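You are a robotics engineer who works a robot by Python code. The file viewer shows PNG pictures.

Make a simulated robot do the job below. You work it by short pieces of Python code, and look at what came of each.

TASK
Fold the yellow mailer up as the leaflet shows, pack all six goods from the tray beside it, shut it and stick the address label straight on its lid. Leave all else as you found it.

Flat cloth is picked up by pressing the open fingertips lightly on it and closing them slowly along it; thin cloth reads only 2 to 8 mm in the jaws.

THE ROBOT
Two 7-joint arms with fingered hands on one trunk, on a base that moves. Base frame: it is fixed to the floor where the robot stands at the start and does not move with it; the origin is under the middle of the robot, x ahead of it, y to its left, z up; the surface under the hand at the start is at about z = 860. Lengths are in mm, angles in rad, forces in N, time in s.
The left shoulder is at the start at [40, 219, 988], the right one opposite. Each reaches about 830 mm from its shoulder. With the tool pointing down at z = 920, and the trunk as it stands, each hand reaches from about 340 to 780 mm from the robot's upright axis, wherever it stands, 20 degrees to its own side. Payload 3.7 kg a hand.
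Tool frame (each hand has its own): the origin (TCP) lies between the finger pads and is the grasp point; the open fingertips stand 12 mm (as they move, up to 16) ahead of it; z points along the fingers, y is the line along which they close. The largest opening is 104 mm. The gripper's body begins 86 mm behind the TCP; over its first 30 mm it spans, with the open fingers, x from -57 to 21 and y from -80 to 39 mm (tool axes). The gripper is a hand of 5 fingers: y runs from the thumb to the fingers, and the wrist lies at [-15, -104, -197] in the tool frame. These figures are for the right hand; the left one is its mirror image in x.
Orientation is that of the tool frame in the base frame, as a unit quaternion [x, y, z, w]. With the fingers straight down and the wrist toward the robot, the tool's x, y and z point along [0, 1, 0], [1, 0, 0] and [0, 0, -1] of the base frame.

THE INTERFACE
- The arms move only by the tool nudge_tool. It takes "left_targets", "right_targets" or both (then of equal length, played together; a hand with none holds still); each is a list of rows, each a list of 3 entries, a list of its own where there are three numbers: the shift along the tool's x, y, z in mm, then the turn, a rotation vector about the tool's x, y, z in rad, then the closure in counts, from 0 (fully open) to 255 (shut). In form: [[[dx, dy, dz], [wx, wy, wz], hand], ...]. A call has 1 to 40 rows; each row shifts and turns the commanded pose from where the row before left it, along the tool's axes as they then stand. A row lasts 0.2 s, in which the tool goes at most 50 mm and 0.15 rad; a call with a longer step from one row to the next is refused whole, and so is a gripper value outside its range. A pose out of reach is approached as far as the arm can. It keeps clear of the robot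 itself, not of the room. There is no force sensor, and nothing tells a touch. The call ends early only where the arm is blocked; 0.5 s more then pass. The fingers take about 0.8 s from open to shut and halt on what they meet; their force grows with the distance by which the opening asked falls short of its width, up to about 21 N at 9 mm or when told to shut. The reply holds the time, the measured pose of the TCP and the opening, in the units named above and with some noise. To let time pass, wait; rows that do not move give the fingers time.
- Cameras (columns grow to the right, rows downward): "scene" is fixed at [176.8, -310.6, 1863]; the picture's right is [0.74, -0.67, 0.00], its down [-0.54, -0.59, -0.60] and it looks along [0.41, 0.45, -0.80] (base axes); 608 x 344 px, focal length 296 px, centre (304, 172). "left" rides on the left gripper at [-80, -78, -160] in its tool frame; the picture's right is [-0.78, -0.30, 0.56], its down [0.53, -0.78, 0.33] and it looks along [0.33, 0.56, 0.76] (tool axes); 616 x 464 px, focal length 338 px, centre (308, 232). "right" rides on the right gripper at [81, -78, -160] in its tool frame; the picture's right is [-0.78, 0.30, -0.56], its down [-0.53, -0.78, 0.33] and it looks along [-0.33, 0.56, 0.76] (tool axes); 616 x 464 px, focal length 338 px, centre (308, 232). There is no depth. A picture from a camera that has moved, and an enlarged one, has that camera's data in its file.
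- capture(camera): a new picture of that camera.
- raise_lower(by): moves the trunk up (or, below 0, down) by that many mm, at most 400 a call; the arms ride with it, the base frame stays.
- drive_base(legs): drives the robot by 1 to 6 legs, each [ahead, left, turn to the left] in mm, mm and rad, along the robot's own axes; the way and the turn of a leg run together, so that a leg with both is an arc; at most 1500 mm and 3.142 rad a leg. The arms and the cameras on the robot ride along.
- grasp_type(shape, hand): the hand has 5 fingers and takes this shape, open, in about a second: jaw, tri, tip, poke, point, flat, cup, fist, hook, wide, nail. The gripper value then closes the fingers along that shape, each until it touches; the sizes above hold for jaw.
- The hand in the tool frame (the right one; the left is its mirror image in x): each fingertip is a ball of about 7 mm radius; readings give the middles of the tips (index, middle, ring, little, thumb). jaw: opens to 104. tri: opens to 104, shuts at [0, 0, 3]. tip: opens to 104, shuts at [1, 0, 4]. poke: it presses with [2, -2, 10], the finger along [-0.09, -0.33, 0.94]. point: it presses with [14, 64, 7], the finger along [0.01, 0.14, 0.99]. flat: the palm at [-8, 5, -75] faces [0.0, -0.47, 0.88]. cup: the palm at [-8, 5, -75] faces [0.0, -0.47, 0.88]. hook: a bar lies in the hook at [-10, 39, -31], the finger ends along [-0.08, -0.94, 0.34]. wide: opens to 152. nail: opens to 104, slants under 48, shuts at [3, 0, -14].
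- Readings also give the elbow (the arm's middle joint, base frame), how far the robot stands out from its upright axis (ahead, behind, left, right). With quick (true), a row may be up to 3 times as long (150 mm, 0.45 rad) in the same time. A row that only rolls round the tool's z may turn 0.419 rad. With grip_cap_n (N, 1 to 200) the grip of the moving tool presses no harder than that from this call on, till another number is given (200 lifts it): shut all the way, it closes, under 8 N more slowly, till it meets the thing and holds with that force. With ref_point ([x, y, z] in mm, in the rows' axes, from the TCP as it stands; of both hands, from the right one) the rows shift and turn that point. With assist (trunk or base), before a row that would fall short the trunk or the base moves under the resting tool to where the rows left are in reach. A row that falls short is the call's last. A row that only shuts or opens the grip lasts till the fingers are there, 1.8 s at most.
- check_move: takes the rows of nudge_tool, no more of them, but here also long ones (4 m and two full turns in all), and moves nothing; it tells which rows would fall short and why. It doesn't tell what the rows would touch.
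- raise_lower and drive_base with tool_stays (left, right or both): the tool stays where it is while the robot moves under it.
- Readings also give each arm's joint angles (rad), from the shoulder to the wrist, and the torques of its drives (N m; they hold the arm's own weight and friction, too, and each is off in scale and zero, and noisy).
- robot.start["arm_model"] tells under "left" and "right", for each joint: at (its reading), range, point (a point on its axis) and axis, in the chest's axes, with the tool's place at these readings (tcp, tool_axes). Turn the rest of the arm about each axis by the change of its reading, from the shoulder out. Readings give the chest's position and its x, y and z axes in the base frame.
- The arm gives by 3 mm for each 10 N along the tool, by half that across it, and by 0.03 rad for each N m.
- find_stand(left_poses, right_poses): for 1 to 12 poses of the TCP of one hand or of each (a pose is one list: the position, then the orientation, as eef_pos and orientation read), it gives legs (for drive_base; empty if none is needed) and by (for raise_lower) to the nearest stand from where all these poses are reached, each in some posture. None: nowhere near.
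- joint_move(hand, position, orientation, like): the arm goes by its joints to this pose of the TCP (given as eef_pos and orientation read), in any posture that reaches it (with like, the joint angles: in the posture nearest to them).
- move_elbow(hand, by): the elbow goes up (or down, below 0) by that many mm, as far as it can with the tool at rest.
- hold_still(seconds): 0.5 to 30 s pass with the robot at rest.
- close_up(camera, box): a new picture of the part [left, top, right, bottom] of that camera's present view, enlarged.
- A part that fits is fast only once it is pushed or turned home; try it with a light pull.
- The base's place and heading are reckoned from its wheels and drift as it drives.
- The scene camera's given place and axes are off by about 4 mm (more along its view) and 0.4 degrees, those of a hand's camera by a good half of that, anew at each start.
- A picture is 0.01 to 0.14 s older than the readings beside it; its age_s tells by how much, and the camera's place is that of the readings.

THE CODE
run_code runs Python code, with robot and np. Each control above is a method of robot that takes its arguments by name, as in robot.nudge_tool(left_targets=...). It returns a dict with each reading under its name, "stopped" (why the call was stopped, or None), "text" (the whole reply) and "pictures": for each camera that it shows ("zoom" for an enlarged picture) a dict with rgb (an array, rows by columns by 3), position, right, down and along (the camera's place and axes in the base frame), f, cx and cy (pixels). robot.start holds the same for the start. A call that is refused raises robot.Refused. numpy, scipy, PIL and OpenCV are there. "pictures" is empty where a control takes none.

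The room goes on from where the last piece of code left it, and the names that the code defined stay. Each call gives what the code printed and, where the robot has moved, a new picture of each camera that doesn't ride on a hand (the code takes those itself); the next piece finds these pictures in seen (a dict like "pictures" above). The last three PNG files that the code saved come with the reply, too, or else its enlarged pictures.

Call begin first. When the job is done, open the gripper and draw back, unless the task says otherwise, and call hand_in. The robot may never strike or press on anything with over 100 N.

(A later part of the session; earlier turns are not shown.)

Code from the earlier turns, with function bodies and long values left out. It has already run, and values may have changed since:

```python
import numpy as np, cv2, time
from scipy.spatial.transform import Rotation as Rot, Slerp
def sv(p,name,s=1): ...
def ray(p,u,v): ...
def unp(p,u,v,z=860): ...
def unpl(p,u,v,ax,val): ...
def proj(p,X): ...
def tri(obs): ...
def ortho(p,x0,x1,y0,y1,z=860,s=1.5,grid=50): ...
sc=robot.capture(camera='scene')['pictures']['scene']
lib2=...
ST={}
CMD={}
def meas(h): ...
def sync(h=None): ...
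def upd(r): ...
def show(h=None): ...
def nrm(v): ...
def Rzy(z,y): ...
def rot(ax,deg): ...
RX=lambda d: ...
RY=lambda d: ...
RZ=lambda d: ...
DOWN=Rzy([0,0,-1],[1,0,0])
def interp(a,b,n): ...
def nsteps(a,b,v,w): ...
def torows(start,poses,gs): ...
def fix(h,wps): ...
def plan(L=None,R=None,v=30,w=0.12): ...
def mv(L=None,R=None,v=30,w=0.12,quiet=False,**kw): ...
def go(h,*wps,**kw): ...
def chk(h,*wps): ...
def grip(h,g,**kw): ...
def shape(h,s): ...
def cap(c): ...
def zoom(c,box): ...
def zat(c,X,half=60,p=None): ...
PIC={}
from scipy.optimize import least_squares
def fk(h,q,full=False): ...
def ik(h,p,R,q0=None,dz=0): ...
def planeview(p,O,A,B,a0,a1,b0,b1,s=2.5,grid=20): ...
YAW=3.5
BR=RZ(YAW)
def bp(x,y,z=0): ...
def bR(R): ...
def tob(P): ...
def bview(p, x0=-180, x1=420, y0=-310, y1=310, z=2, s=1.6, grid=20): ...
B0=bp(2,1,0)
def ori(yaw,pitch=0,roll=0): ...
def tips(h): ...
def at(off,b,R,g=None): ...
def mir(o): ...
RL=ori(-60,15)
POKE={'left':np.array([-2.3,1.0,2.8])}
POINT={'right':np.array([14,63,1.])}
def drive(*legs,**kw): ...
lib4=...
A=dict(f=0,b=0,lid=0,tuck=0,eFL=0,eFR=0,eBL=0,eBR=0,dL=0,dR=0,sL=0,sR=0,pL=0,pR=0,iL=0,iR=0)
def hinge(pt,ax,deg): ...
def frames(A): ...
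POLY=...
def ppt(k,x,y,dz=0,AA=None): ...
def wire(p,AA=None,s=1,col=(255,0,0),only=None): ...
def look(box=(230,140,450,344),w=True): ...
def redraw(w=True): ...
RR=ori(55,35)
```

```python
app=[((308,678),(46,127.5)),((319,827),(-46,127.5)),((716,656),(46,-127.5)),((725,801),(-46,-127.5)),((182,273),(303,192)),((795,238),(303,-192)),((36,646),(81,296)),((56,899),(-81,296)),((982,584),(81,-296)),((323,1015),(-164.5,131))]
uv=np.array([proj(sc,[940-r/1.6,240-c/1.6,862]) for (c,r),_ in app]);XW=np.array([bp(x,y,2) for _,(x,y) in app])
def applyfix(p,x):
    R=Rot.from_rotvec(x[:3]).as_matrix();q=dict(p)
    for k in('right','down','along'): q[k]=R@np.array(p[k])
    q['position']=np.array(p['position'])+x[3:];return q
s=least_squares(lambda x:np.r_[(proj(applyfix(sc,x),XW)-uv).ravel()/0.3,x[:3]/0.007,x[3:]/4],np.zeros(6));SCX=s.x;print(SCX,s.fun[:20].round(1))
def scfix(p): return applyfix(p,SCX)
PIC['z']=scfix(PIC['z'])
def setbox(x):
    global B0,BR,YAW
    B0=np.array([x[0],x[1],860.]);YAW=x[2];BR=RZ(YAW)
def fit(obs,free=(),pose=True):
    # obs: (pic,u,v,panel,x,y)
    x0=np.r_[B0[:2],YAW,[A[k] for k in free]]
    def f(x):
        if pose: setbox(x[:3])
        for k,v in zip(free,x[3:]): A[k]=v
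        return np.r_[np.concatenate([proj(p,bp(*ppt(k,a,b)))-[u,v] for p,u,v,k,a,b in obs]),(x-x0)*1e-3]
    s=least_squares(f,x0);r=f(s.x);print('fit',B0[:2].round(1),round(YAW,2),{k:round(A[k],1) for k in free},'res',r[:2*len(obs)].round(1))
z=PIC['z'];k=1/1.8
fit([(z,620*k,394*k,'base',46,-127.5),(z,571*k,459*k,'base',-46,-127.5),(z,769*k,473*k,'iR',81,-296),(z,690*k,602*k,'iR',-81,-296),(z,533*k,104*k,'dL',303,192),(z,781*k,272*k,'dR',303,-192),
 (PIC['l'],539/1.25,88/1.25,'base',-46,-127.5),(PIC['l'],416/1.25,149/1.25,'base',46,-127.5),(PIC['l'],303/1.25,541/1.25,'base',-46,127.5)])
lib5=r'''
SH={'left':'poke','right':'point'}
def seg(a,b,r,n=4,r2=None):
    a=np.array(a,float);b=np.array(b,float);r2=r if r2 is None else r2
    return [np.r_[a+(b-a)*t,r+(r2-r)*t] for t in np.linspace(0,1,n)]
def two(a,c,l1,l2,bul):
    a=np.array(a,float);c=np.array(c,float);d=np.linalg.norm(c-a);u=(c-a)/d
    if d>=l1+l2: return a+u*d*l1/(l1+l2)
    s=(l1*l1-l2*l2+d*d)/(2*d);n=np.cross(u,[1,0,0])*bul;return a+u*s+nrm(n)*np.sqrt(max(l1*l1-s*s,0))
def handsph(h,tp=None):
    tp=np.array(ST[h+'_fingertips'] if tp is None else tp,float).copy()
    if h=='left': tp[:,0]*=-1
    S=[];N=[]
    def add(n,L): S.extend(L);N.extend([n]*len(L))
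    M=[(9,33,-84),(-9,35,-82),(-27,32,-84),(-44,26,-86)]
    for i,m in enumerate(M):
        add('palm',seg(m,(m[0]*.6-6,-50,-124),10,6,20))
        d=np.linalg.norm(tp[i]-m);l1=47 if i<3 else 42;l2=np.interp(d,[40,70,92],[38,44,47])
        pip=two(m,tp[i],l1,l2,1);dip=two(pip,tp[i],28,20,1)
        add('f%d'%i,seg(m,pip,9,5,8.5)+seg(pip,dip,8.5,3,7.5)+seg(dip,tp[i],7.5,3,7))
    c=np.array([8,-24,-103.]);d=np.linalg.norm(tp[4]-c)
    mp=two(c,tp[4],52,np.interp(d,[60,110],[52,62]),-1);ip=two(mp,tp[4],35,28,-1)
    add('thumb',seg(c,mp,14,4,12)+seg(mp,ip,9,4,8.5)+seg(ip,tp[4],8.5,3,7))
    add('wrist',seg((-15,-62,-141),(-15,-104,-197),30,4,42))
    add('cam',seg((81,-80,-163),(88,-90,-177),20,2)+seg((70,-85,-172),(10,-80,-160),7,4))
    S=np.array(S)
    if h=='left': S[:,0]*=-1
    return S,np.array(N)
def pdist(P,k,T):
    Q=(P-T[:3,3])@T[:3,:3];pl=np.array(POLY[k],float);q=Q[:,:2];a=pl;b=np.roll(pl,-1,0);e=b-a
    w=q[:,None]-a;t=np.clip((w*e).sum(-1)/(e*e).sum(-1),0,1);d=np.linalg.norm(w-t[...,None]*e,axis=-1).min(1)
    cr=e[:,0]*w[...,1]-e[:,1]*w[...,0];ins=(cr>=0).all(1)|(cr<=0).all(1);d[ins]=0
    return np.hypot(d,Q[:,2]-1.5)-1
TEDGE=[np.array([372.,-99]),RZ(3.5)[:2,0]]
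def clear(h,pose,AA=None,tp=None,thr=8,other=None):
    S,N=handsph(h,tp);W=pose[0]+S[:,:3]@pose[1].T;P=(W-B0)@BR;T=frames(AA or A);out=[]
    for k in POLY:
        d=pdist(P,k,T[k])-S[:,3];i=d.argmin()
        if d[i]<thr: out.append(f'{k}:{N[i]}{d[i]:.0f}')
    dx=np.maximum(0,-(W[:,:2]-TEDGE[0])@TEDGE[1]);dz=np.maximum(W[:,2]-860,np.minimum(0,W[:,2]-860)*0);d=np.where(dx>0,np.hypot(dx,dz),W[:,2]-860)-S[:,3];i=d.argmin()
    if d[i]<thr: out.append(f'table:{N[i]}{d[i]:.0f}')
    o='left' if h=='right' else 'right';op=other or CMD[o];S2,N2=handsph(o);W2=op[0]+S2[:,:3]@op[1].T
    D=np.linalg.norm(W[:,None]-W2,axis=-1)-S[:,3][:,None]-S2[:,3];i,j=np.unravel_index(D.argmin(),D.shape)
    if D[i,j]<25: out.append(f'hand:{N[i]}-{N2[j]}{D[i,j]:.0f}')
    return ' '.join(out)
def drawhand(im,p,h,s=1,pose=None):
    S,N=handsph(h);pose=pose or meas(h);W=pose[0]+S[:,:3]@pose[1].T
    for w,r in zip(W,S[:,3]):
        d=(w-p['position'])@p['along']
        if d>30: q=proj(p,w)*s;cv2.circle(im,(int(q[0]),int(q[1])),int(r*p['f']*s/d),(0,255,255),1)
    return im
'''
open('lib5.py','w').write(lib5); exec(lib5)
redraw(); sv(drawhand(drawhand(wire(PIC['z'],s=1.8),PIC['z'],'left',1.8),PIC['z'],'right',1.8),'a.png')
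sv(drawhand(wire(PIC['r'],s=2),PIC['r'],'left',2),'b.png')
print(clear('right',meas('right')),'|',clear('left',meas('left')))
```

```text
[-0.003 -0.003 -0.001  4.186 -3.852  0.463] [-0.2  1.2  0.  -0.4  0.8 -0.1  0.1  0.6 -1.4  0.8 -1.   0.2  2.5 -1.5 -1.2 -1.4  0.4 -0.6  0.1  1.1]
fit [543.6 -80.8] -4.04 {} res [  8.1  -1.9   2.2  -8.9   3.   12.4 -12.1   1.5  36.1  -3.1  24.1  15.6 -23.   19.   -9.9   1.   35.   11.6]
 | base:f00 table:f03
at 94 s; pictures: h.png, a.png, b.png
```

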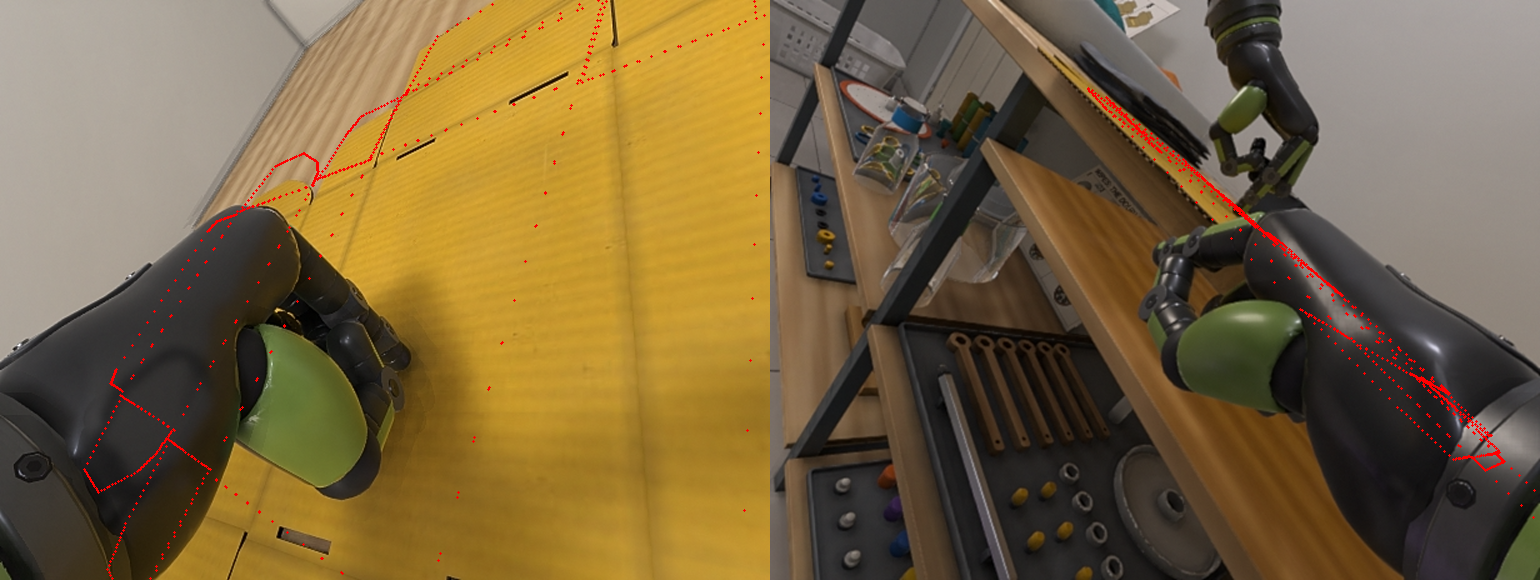

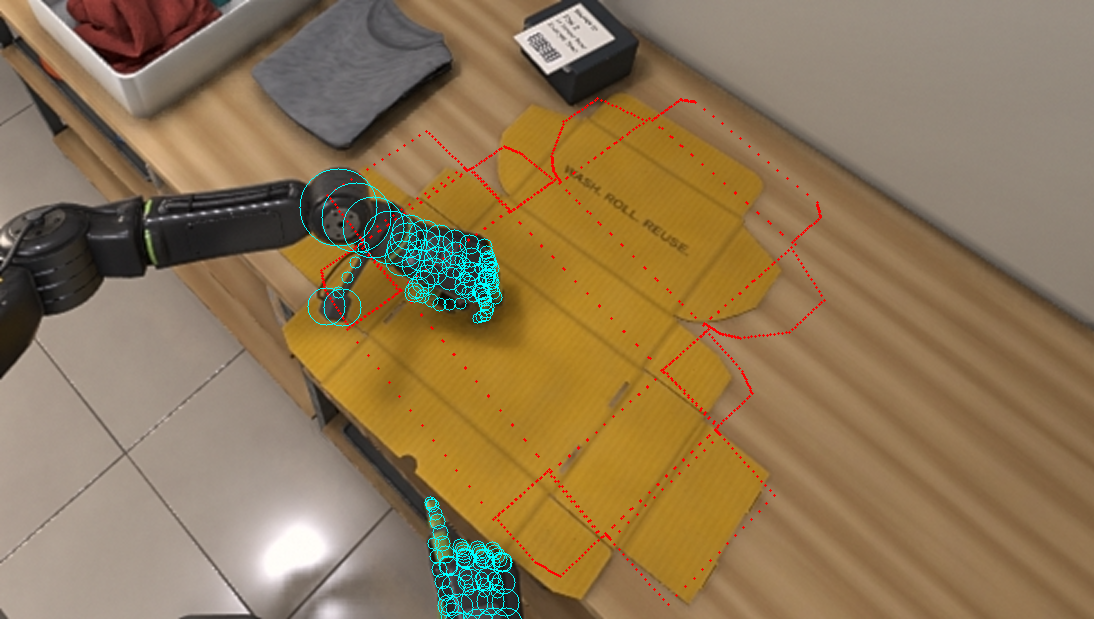

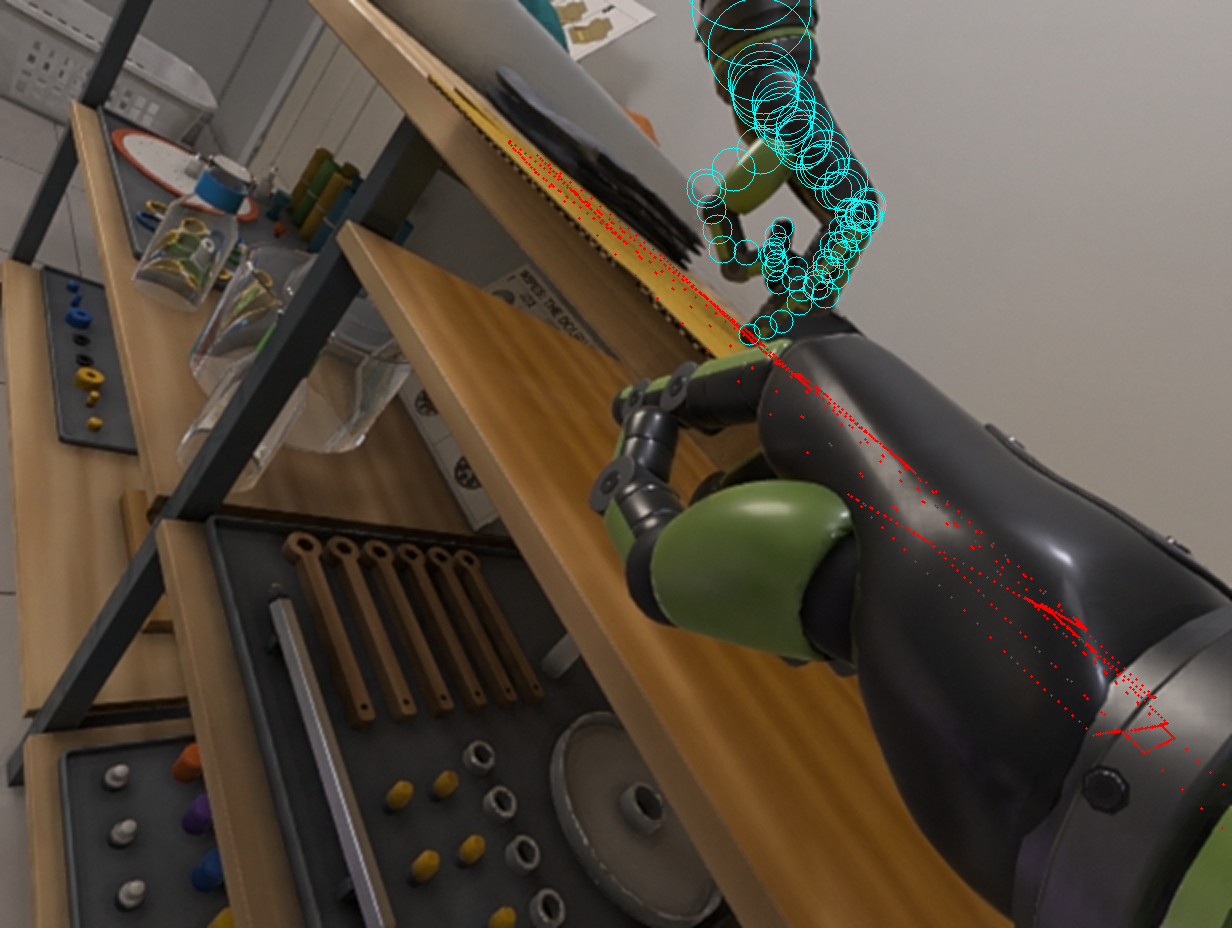

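```python
k=1/1.8
ob=[(z,620*k,394*k,'base',46,-127.5),(z,571*k,459*k,'base',-46,-127.5),(z,769*k,473*k,'iR',81,-296),(z,690*k,602*k,'iR',-81,-296),(z,533*k,104*k,'dL',303,192),(z,781*k,272*k,'dR',303,-192),
 (PIC['l'],539/1.25,88/1.25,'base',-46,-127.5),(PIC['l'],416/1.25,149/1.25,'base',46,-127.5),(PIC['l'],303/1.25,541/1.25,'base',-46,127.5)]
for p,u,v,kk,a,b in ob: print(unp(p,u,v,862).round(1),kk,a,b,ppt(kk,a,b))
print(A)
fit(ob[:6])
```

```text
[ 565.2 -202.8  862. ] base 46 -127.5 [  46.  -127.5    1.5]
[ 472.9 -213.2  862. ] base -46 -127.5 [ -46.  -127.5    1.5]
[ 617.8 -364.7  862. ] iR 81 -296 [  81.  -296.     1.5]
[ 459.3 -383.3  862. ] iR -81 -296 [ -81.  -296.     1.5]
[784.9 143.5 862. ] dL 303 192 [303.  192.    1.5]
[ 824.5 -237.3  862. ] dR 303 -192 [ 303.  -192.     1.5]
[ 471.9 -216.5  862. ] base -46 -127.5 [ -46.  -127.5    1.5]
[ 565.3 -205.3  862. ] base 46 -127.5 [  46.  -127.5    1.5]
[533.8  52.6 862. ] base -46 127.5 [-46.  127.5   1.5]
{'f': 0, 'b': 0, 'lid': 0, 'tuck': 0, 'eFL': 0, 'eFR': 0, 'eBL': 0, 'eBR': 0, 'dL': 0, 'dR': 0, 'sL': 0, 'sR': 0, 'pL': 0, 'pR': 0, 'iL': 0, 'iR': 0}
fit [505.  -80.5] 6.47 {} res [-0.4 -0.1 -0.1 -0.5  0.6  0.  -0.4  0.9 -0.4  0.   0.7 -0.8]
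at 94 s; pictures: none, as the robot has not moved
```

```python
fit(ob[:8]); print(tips('right')[0],tips('left')[0])
def arc(k,x,y,ang,off=7.5,AA=None):
    a=dict(AA or A);a[k]=ang;return ppt(k,x,y,-off-1,a),a
for yaw,pit,rl in [(35,35,0),(40,35,20),(40,45,20),(30,35,20)]:
    RR=ori(yaw,pit,rl);print('--',yaw,pit,rl)
    for ang in [-10,0,15,40,90,130]:
        b,a=arc('f',-152,-15,ang);w=at(POINT['right'],b,RR);print(ang,b.round(0),clear('right',w,a))
    print(chk('right',*[at(POINT['right'],arc('f',-152,-15,ang)[0],RR) for ang in (-10,40,90,130)])[:150])
```

```text
fit [503.  -82.5] 6.76 {} res [-0.2  0.9  0.3  0.9  1.   0.8  0.4  2.2 -1.1  0.8  0.5 -0.4 -0.7  2.4  1.1  1.1]
[-171.806  -37.43   -25.63 ] [ 9.625 48.516  9.833]
-- 35 35 0
-10 [-150.  -15.  -18.] f:f0-7
0 [-152.  -15.   -7.] f:f0-6
15 [-152.  -15.   10.] f:f0-5
40 [-142.  -15.   37.] f:f0-5
90 [-95. -15.  67.] f:f02
130 [-51. -15.  57.] f:f00
every row is in reach
right fingertips at the last pose, as now bent (base frame): [[452.0, -105.0, 914.0], [401.0, -182.0, 924.0], [408.0, -197.0, 92
-- 40 35 20
-10 [-150.  -15.  -18.] f:f2-7 eFR:palm7 table:f3-2
0 [-152.  -15.   -7.] f:f1-7 eFR:palm6 table:f31
15 [-152.  -15.   10.] f:f3-6 eFR:palm4 table:f33
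40 [-142.  -15.   37.] f:f2-9 eFR:palm3
90 [-95. -15.  67.] f:f3-6
130 [-51. -15.  57.] f:f3-8
every row is in reach
right fingertips at the last pose, as now bent (base frame): [[452.0, -105.0, 914.0], [426.0, -194.0, 914.0], [437.0, -207.0, 91
-- 40 45 20
-10 [-150.  -15.  -18.] f:f3-9 eFR:palm-7 table:f3-3
0 [-152.  -15.   -7.] f:f3-8 eFR:palm-9 table:f3-0
15 [-152.  -15.   10.] f:palm-8 eFR:palm-8 table:f3-0
40 [-142.  -15.   37.] f:f3-9 eFR:palm-3
90 [-95. -15.  67.] f:f3-7 eFR:palm2
130 [-51. -15.  57.] f:f3-8 eFR:f35
every row is in reach
right fingertips at the last pose, as now bent (base frame): [[453.0, -104.0, 914.0], [427.0, -193.0, 899.0], [438.0, -205.0, 89
-- 30 35 20
-10 [-150.  -15.  -18.] f:f3-7
0 [-152.  -15.   -7.] f:f0-6
15 [-152.  -15.   10.] f:f3-7
40 [-142.  -15.   37.] f:f0-8
90 [-95. -15.  67.] f:f03
130 [-51. -15.  57.] f:f00
every row is in reach
right fingertips at the last pose, as now bent (base frame): [[452.0, -105.0, 914.0], [411.0, -188.0, 914.0], [419.0, -202.0, 91
at 94 s; pictures: scene
```

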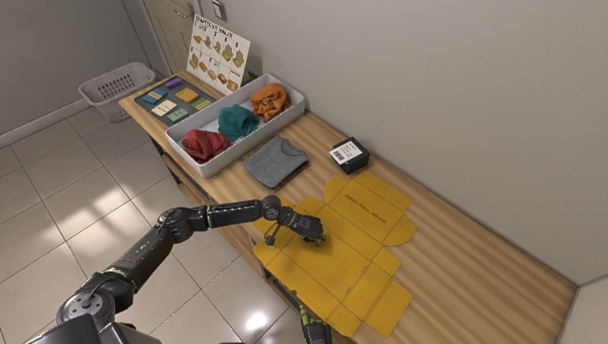

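```python
RR=ori(30,48,-10)
W=[at(POINT['right'],(-195,-50,-28),RR),at(POINT['right'],(-156,-35,-22),RR)]
for w_ in W: print(clear('right',w_))
W2=[at(POINT['right'],arc('f',-153,-35,ang)[0],RR) for ang in (0,15,30,45,60,75,90,100)]
t=chk('right',*(W+W2));print(t[:200])
if t.startswith('every'):
    go('left',at(POKE['left'],(9,49,0),RL))
    go('right',*W,v=15); go('right',*W2[:4],v=12); A['f']=45
    look()
```

```text
f:f02
right hand would fall short: row 1, 2, 3, 4, 5, 6, 7, 8, 9, 10 (row 1: joint 5, 7 at its end (1 is at the shoulder); short by 19.0 mm and 0.279 rad; another posture of the arm reaches the last pose; w
at 94 s; pictures: scene
```

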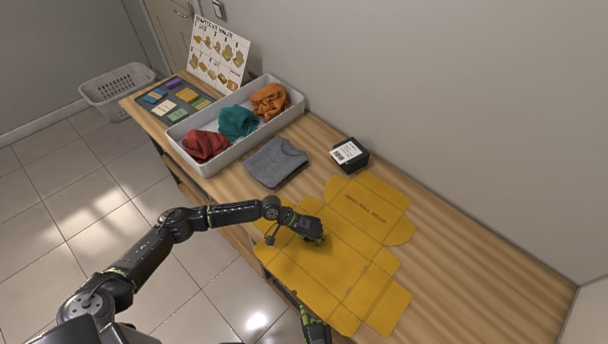

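```python
def jmove(h,pose,like=None):
    kw=dict(hand=h,position=[float(x) for x in pose[0]],orientation=[float(x) for x in Rot.from_matrix(pose[1]).as_quat()])
    if like is not None: kw['like']=[float(x) for x in like]
    r=upd(robot.joint_move(**kw));CMD[h]=(np.array(pose[0],float),pose[1]);show(h);return r
R0=CMD['right'][1]
go('right',at(POINT['right'],(-205,-80,-25),R0),at(POINT['right'],(-215,-130,170),R0))
tg=at(POINT['right'],(-180,-130,200),ori(35,35))
q,e=ik('right',*tg[:2],q0=[0.8,1.0,-1.2,2.0,1.0,-0.5,0.0]);print(q,e)
jmove('right',tg,q)
t=chk('right',at(POINT['right'],(-205,-60,80),RR),*(W+W2));print(t[:200])
```

```text
right p [ 291.  -277.2  950. ] err [  1.6  11.5 -44.7] rot [ 0.    -0.003 -0.001] w 0.1 q [ 2.11  1.48 -2.58  2.29 -2.88 -0.12 -2.16] el [  18. -653. 1168.]
[ 0.865  1.541 -1.019  2.492  0.599 -0.364  0.892] 0.008687799402592504
right p [ 309.9 -278.1 1025.8] err [-0.  -0.2  1.1] rot [0.004 0.    0.   ] w 0.1 q [ 1.81  1.56 -1.94  2.5   0.65 -0.35  0.88] el [  -3. -653. 1153.]
right hand would fall short: row 1, 2 (row 1: joint 4 at its end (1 is at the shoulder); short by 143.0 mm and 0.314 rad; another posture of the arm reaches the last pose; with assist the robot looks
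at 103 s; pictures: scene
```

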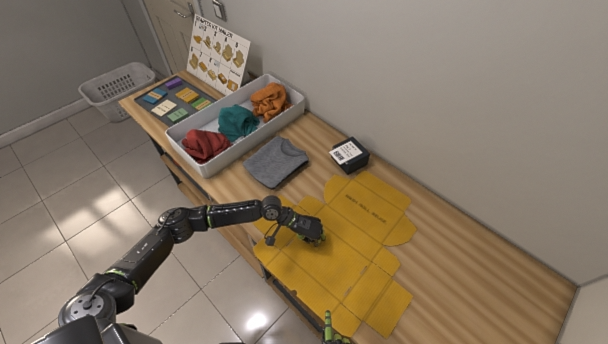

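```python
lib2=lib2.replace("        if r.get('stopped'):\n            print(r['text'][:600]);","        if r.get('stopped') or 'short' in r['text']:\n            print([x for x in r['text'].split('\\n') if 'short' in x or 'block' in x]);")
exec(lib2[lib2.index('def mv('):lib2.index('def go(')]); open('lib2.py','w').write(lib2)
RR=ori(38,44,-8)
W=[at(POINT['right'],(-190,-70,60),ori(40,35)),at(POINT['right'],(-195,-55,-28),RR),at(POINT['right'],(-156,-30,-22),RR)]
for w_ in W: print(clear('right',w_))
W2=[at(POINT['right'],arc('f',-153,-30,ang)[0],RR) for ang in (0,15,30,45,60,75,90,100)]
t=chk('right',*(W+W2));print(t[:200])
if t.startswith('every'):
    go('left',at(POKE['left'],(9,49,0),RL))
    go('right',*W,v=20); go('right',*W2[:4],v=12); A['f']=45
    look()
```

```text
f:f01
every row is in reach
right fingertips at the last pose, as now bent (base frame): [[423.0, -123.0, 925.0], [369.0, -199.0, 923.0], [373.0, -214.0, 927.0], [379.0, -225.0, 931.0], [388.0, -146.0, 926.
left p [507.5 -33.4 871.4] err [ 0.4 -3.3  9. ] rot [-0.01  -0.008 -0.001] w 0.0 q [ 1.12  0.51 -1.16  1.23  1.61 -0.77 -0.61] el [ 180.  250. 1034.]
right p [ 328.1 -174.8  796.3] err [ 0.5 -1.1 -0.1] rot [ 0.002 -0.    -0.   ] w 0.1 q [ 0.83  0.9  -1.8   2.02 -1.09 -0.79  1.95] el [ 122. -569. 1006.]
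right p [ 344.  -171.9  860.7] err [ 0.  -0.1 -0.2] rot [ 0.002 -0.002  0.007] w 96.2 q [ 0.97  0.96 -1.77  2.17 -0.84 -0.76  1.79] el [ 128. -579. 1035.]
at 109 s; pictures: scene, h.png, a.png
```

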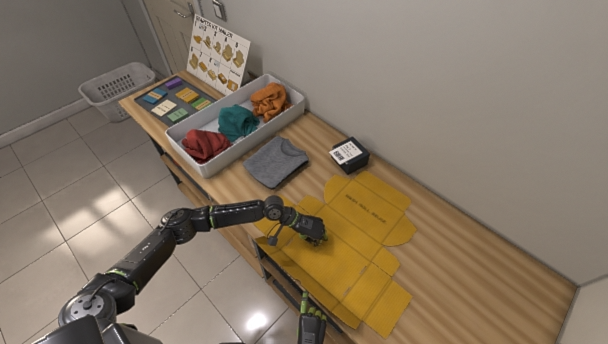

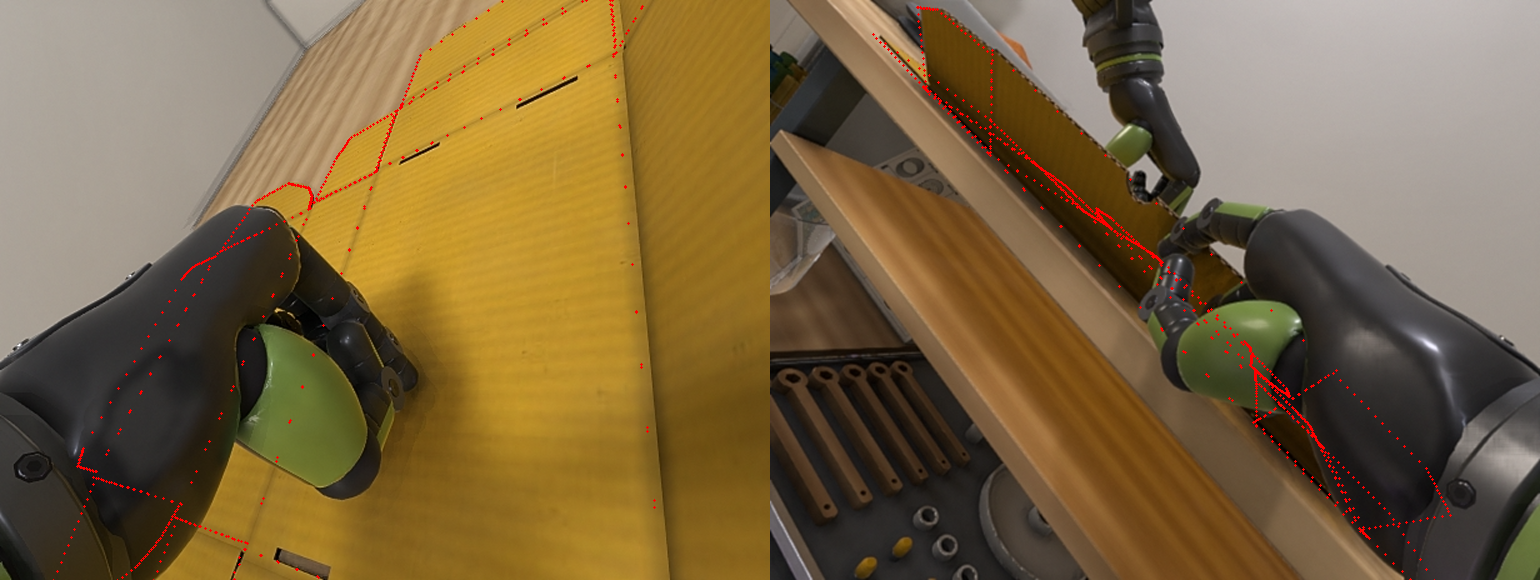

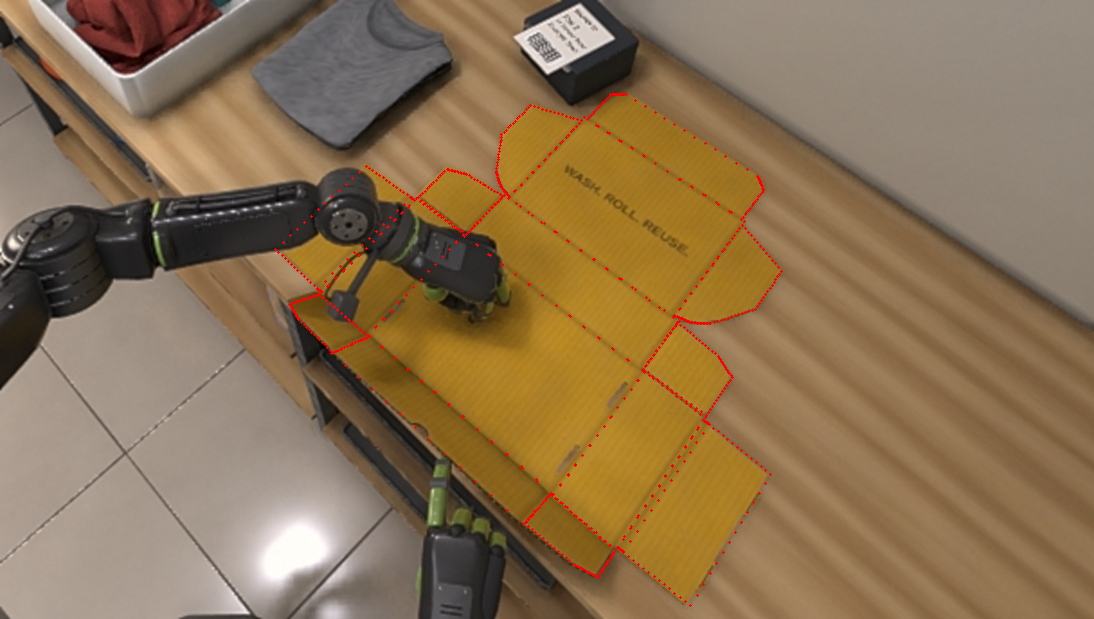

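```python
print(ST['right_fingertips'],tips('right')[0])
off=np.array(ST['right_fingertips'][0])
go('right',*[at(off,arc('f',-150,-30,ang)[0],RR) for ang in (50,60,75,90,105)],v=12); A['f']=105
print(ST['right_fingertips'],tips('right')[0],arc('f',-150,-30,105)[0])
look(); import shutil; shutil.copy('a.png','c.png')
p,R=CMD['right'];go('right',(p+BR@[-70,-10,10],R),v=15)
robot.hold_still(seconds=1)
A['f']=60;look()
```

```text
[[13.5, 62.2, -2.3], [-10.4, -7.9, -57.1], [-24.5, -9.6, -62.9], [-36.8, -10.4, -66.9], [18.3, 30.7, -27.2]] [-142.146  -31.824   44.305]
right p [ 404.5 -161.3  881.9] err [-2.3  1.2  0.4] rot [ 0.002 -0.008  0.009] w 0.0 q [ 1.11  0.89 -1.74  2.03 -0.72 -0.64  1.82] el [ 160. -565. 1055.]
[[14.0, 64.9, -0.7], [-10.4, -7.9, -57.1], [-24.5, -9.6, -62.9], [-36.8, -10.4, -66.9], [18.3, 30.7, -27.2]] [-78.894 -26.207  66.335] [-78.275 -30.     65.036]
right p [ 338.1 -180.7  892.3] err [-0.4 -0.   0.8] rot [ 0.002 -0.002 -0.001] w 96.2 q [ 1.05  1.02 -1.79  2.26 -0.76 -0.76  1.75] el [ 125. -590. 1059.]
at 114 s; pictures: scene, c.png, h.png, a.png
```

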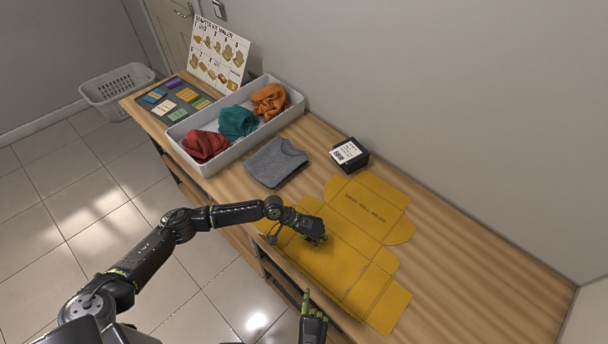

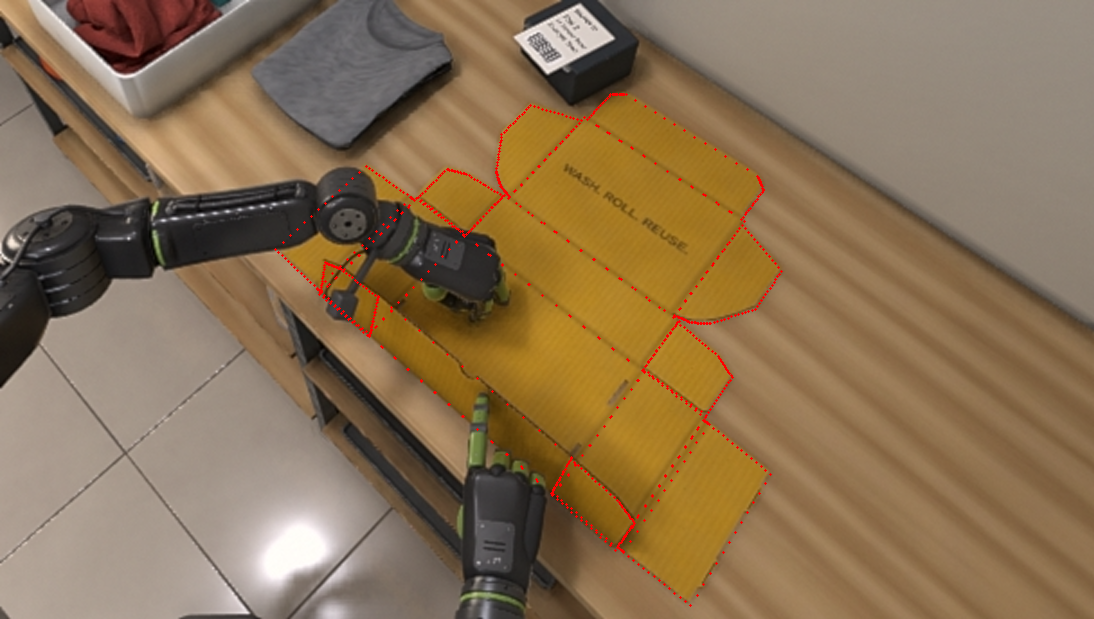

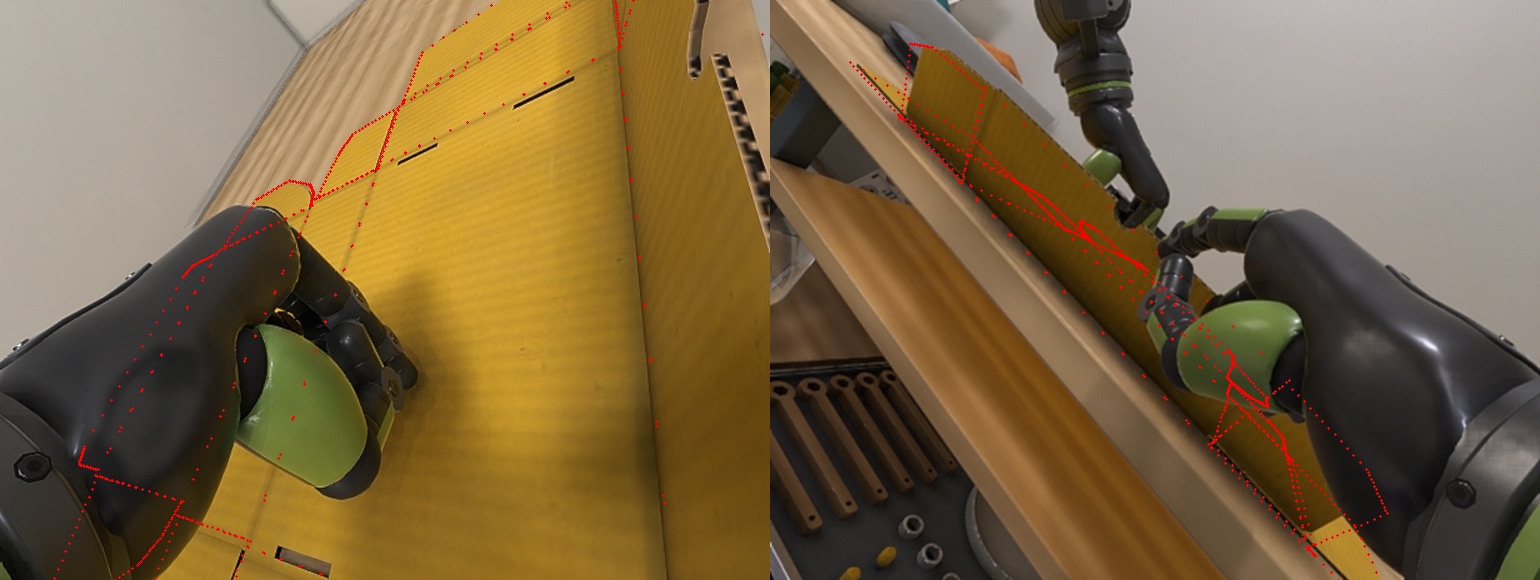

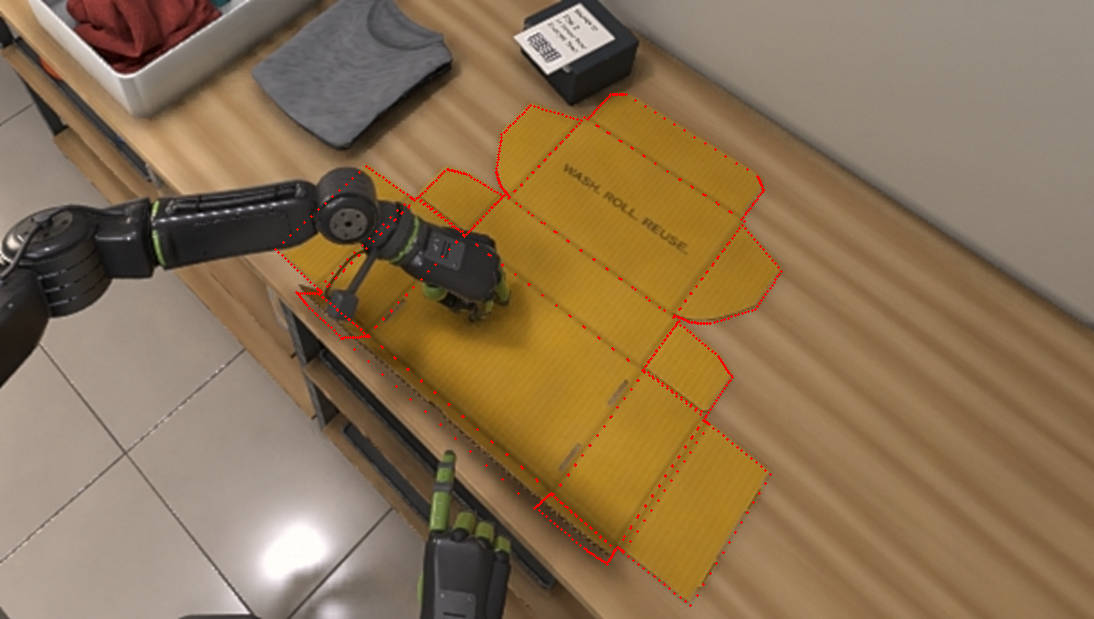

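```python
fit([(PIC['l'],718/1.25,56/1.25,'f',-164.5,10),(PIC['r'],(920-770)/1.25,48/1.25,'eFL',-147,212)],free=['f'],pose=False)
off=np.array([14,64.5,-0.7])
RR2=ori(38,30,-8)
Ws=[at(off,arc('f',-150,-30,ang)[0],R_) for ang,R_ in ((70,RR),(90,RR),(105,RR),(120,RR2),(132,RR2))]
a=dict(A,f=132);print(clear('right',Ws[-1],a),'|',clear('left',meas('left'),a,other=Ws[-1]))
go('right',*Ws,v=12); A['f']=132
print(tips('right')[0],arc('f',-150,-30,132)[0])
look(); shutil.copy('a.png','c.png')
go('right',*Ws[::-1][1:3],at(off,(-150,-45,80),RR),v=15)
robot.hold_still(seconds=1)
A['f']=90;look()
```

```text
fit [503.  -82.5] 6.76 {'f': np.float64(66.2)} res [ -2.  -14.2  -0.2  -1.9]
f:f0-0 | base:f01 f:thumb-2 table:f03
right p [ 423.8 -166.3  886.7] err [-2.5  1.6  3.5] rot [ 0.005 -0.006  0.012] w 0.0 q [ 1.42  0.83 -1.92  2.   -0.16 -0.59  1.54] el [ 191. -549. 1116.]
[-54.17  -28.002  58.168] [-50.327 -30.     54.377]
right p [ 334.5 -189.6  896.6] err [-1.1 -1.6  0.5] rot [-0.001  0.001 -0.005] w 0.0 q [ 1.03  1.06 -1.75  2.29 -0.74 -0.74  1.72] el [ 116. -599. 1060.]
at 120 s; pictures: scene, c.png, h.png, a.png
```

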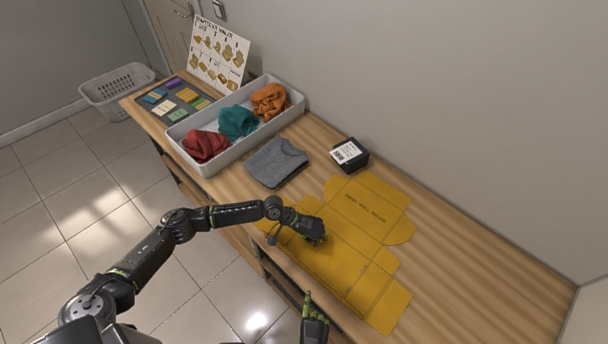

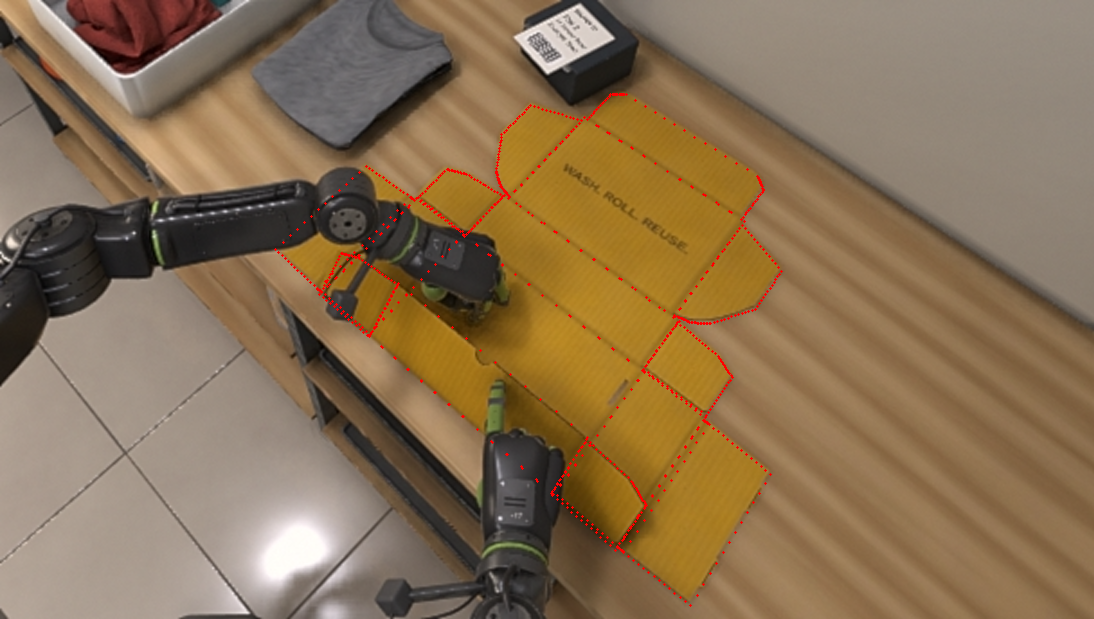

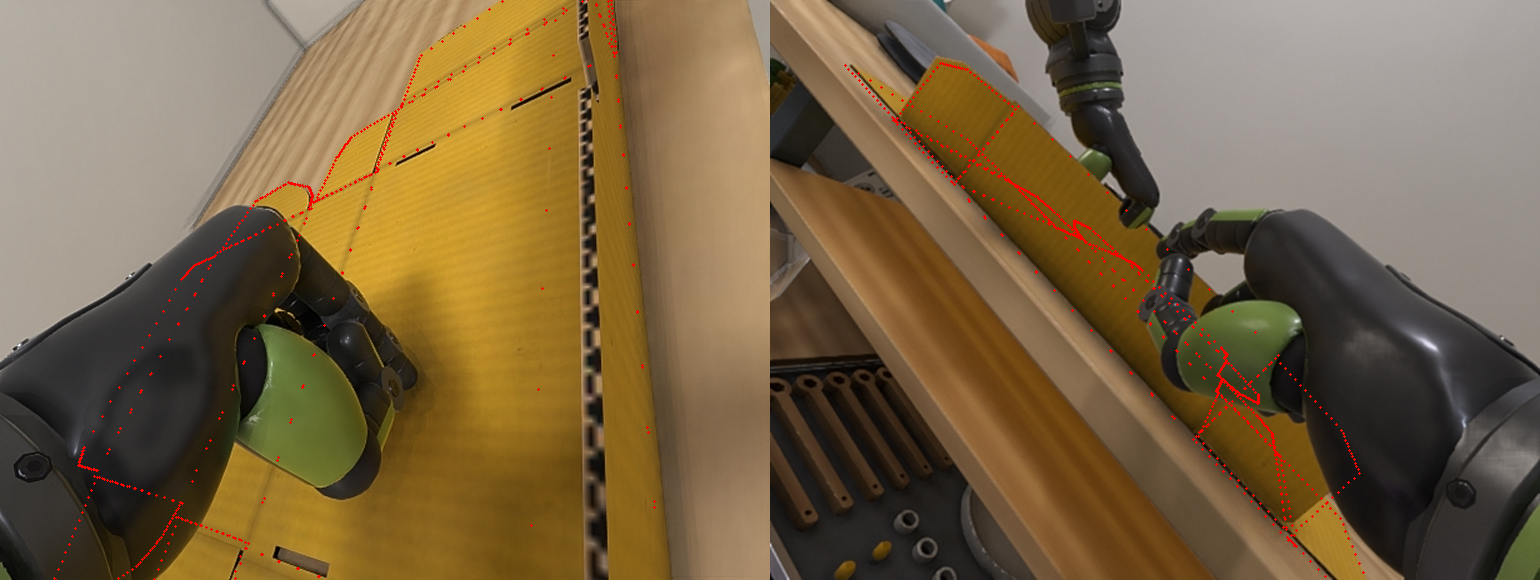

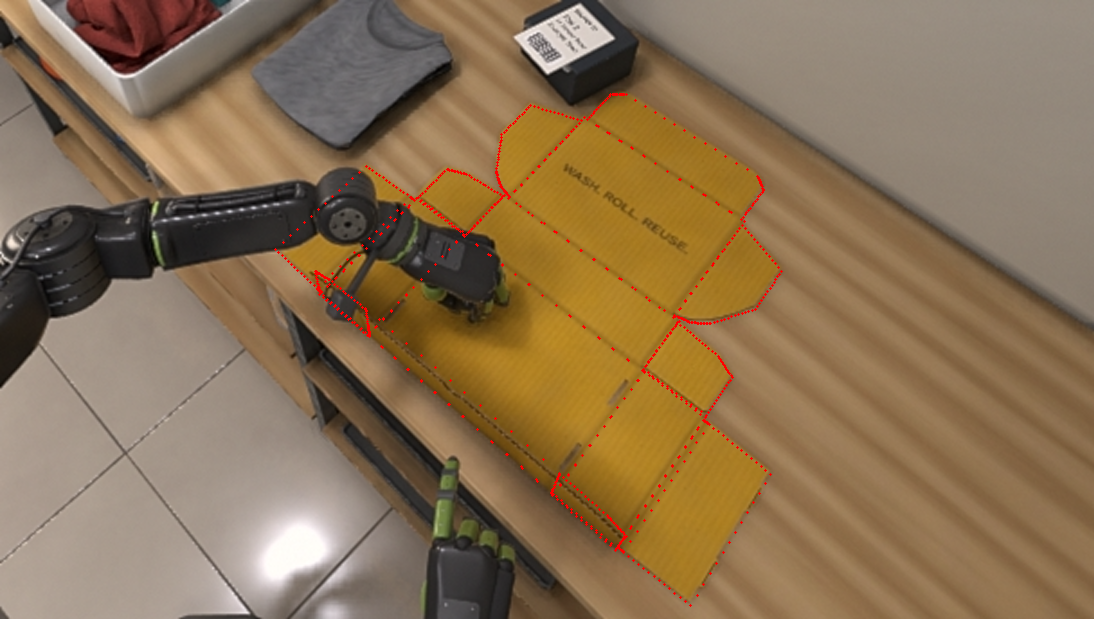

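```python
A['f']=85
mv(L=[at(POKE['left'],(9,49,60),RL),at(POKE['left'],(-20,120,170),RL)],R=[at(off,(-160,-80,120),RR2),at(off,(-60,-200,180),ori(45,15))])
drive([140,0,0])
shape('right','nail');grip('right',150);print(ST['right_fingertips'],ST['right_width'])
TH={'right':np.array(ST['right_fingertips'][4])}
RN=ori(60,6)
print(chk('right',at(TH['right'],(190,-185,60),RN),at(TH['right'],(190,-185,5),RN),at(TH['right'],(205,-155,5),RN))[:200])
go('right',at(TH['right'],(188,-190,60),RN))
look()
```

```text
left p [ 468.1   37.5 1033.1] err [-1.9  0.5  0.7] rot [-0.001 -0.001 -0.002] w 0.0 q [ 1.34  0.76 -1.06  1.49  1.72 -1.06 -0.42] el [ 154.  314. 1106.]
right p [ 440.8 -345.2 1023.7] err [1.3 0.4 1.1] rot [ 0.002  0.001 -0.   ] w 0.0 q [ 2.05  1.17 -2.06  1.74  2.16 -0.65 -0.55] el [ 101. -618. 1206.]
base [35.9, -118.3, 0.06]
[[0.5, 28.3, -14.4], [-8.4, -4.3, -46.4], [-24.8, -7.0, -55.7], [-37.7, -8.7, -62.3], [1.1, -29.8, -14.8]] 43.7
right hand would fall short: row 3 (row 3: the arm is stretched; short by 21.0 mm and 0.0 rad; the last pose is in reach with the trunk moved by -50.0 mm; with assist the robot looks for a place from 
right p [ 723.1 -222.3  909.2] err [-2.2 -1.5  0.8] rot [ 0.003 -0.002  0.002] w 43.6 q [ 1.52  0.35 -1.78  0.57  2.42 -0.99 -1.15] el [ 395. -405. 1142.]
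at 130 s; pictures: scene, h.png, a.png
```

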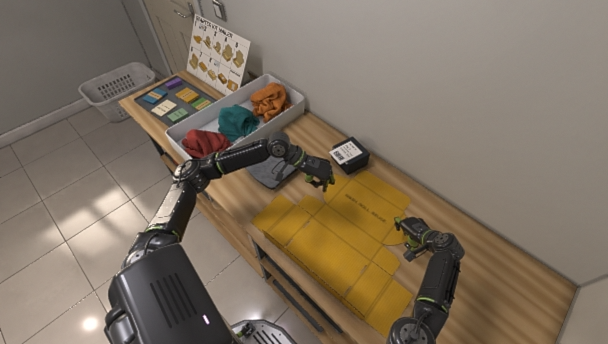

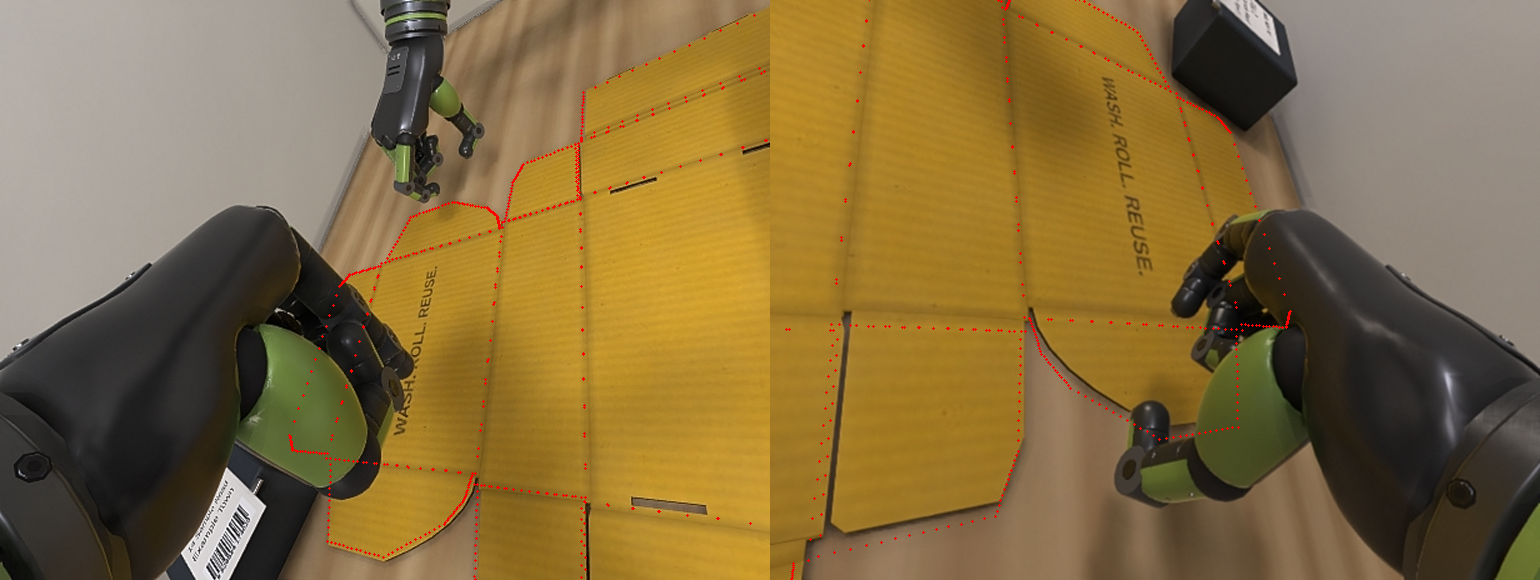

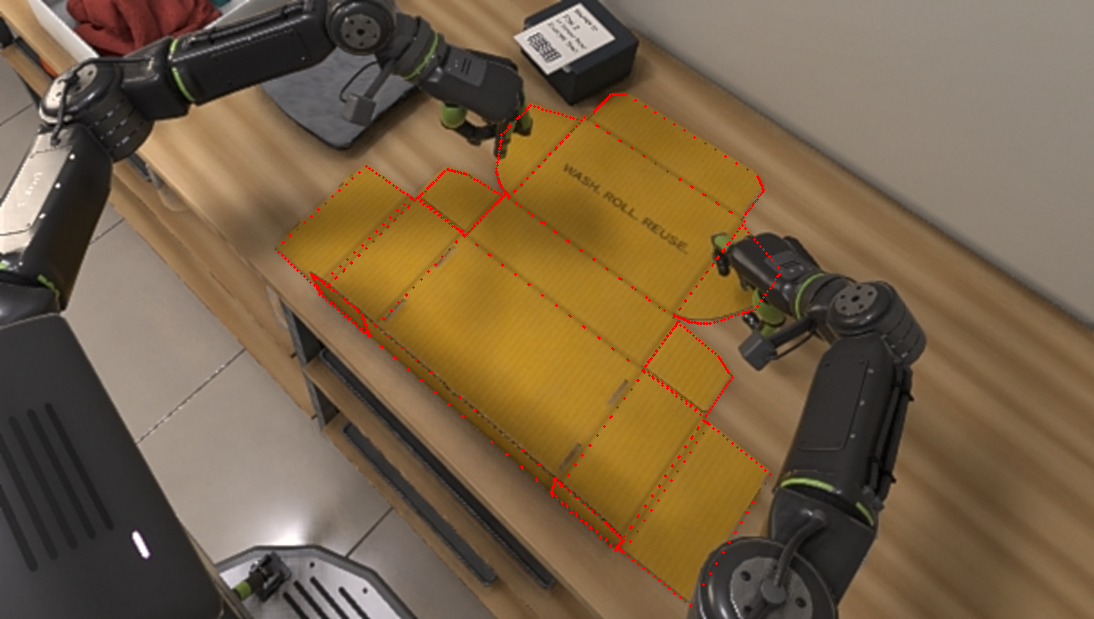

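```python
def hl(u,v): return (PIC['l'],u/1.25,v/1.25)
def hr(u,v): return (PIC['r'],(u-770)/1.25,v/1.25)
def hz(u,v): return (PIC['z'],u/1.8,v/1.8)
fit([hl(669,506)+('base',46,127.5),hl(633,186)+('base',46,-127.5),hl(384,561)+('dL',238,192),hr(847,312)+('eBR',89,-131),hr(1031,308)+('dR',168,-123.5),hr(1001,501)+('eBR',147,-212)])
def trunk(by,stay='both'):
    kw={'tool_stays':stay} if stay else {}
    r=upd(robot.raise_lower(by=by,**kw));print('chest',ST['chest position'])
    if not stay: sync()
    return r
trunk(-80);show()
go('left',at(POKE['left'],(20,20,60),RL),at(POKE['left'],(20,20,20),RL));go('left',at(POKE['left'],(20,20,1),RL),v=8)
print(chk('right',at(TH['right'],(188,-185,5),RN),at(TH['right'],(205,-155,5),RN))[:200])
go('right',at(TH['right'],(188,-185,20),RN))
for z_ in [12,9,7,5,3,1]:
    go('right',at(TH['right'],(188,-185,z_),RN),quiet=True)
    print(z_,(meas('right')[0]-CMD['right'][0]).round(1),tips('right')[[4,0]].round(1).tolist(),ST['right_fingertips'][4],ST['right_joint torques'])
look()
```

```text
fit [501.9 -79.8] 7.58 {} res [-2.6  1.1 -4.6  3.6  1.   5.2 -2.7  3.  -0.2  0.9 -0.5  1. ]
chest [39.9, -116.5, 1077.2]
left p [ 604.    46.9 1033.2] err [-3.9  1.2  3. ] rot [ 0.002 -0.001  0.003] w 0.0 q [ 1.49  0.72 -1.03  1.43  1.75 -1.18 -0.37] el [ 304.  311. 1067.]
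right p [ 721.7 -221.2  909.6] err [-3.6 -0.4  1.2] rot [0.004 0.    0.002] w 43.6 q [ 1.67  0.37 -1.79  0.62  2.41 -1.08 -1.04] el [ 399. -411. 1105.]
left p [517.2 -54.5 885.7] err [-2.9  0.2  3.3] rot [ 0.001 -0.003 -0.001] w 0.0 q [ 1.23  0.75 -1.22  1.93  1.3  -0.85  0.08] el [283. 322. 999.]
left p [517.3 -55.4 873.2] err [-2.8 -0.7  9.8] rot [-0.007 -0.011 -0.   ] w 0.0 q [ 1.19  0.75 -1.23  1.92  1.27 -0.82  0.08] el [280. 321. 991.]
every row is in reach
right fingertips at the last pose, as now bent (base frame): [[746.0, -153.0, 871.0], [741.0, -190.0, 901.0], [754.0, -200.0, 908.0], [763.0, -206.0, 915.0], [723.0, -207.0, 866.
right p [ 723.2 -210.1  869.7] err [-2.8  0.1  1.3] rot [0.004 0.    0.002] w 43.6 q [ 1.59  0.33 -1.76  0.58  2.39 -1.04 -1.08] el [ 401. -399. 1078.]
12 [-3.7 -0.   0.7] [[184.7, -185.4, 13.0], [214.4, -135.2, 18.4]] [0.4, -30.3, -15.2] [17.76, 0.9, 3.28, -1.54, 0.67, 0.39, -0.01]
9 [-3.1 -0.8  0.4] [[185.2, -186.3, 9.6], [214.9, -136.1, 15.2]] [0.4, -30.3, -15.2] [18.37, 0.93, 3.34, -1.37, 0.68, 0.46, 0.03]
7 [-3.5 -0.   1.6] [[185.0, -185.5, 8.9], [214.6, -135.2, 14.3]] [0.4, -30.3, -15.2] [17.7, 0.87, 3.24, -1.35, 0.66, 0.48, 0.03]
5 [-2.5  0.5  3.7] [[185.6, -183.8, 9.0], [215.7, -134.9, 14.4]] [1.3, -29.4, -15.1] [16.45, 0.26, 2.39, -1.05, 0.48, 0.27, 0.05]
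3 [-2.3  0.2  5.6] [[185.7, -184.1, 8.9], [215.9, -135.2, 14.3]] [1.3, -29.4, -15.1] [14.82, 0.33, 2.12, -1.56, 0.36, 0.32, -0.11]
1 [-3.2 -1.   6.6] [[184.7, -185.2, 7.9], [214.8, -136.2, 13.3]] [1.3, -29.4, -15.1] [13.46, -0.96, 1.27, -1.2, 0.38, 0.06, -0.04]
at 140 s; pictures: scene, h.png, a.png
```

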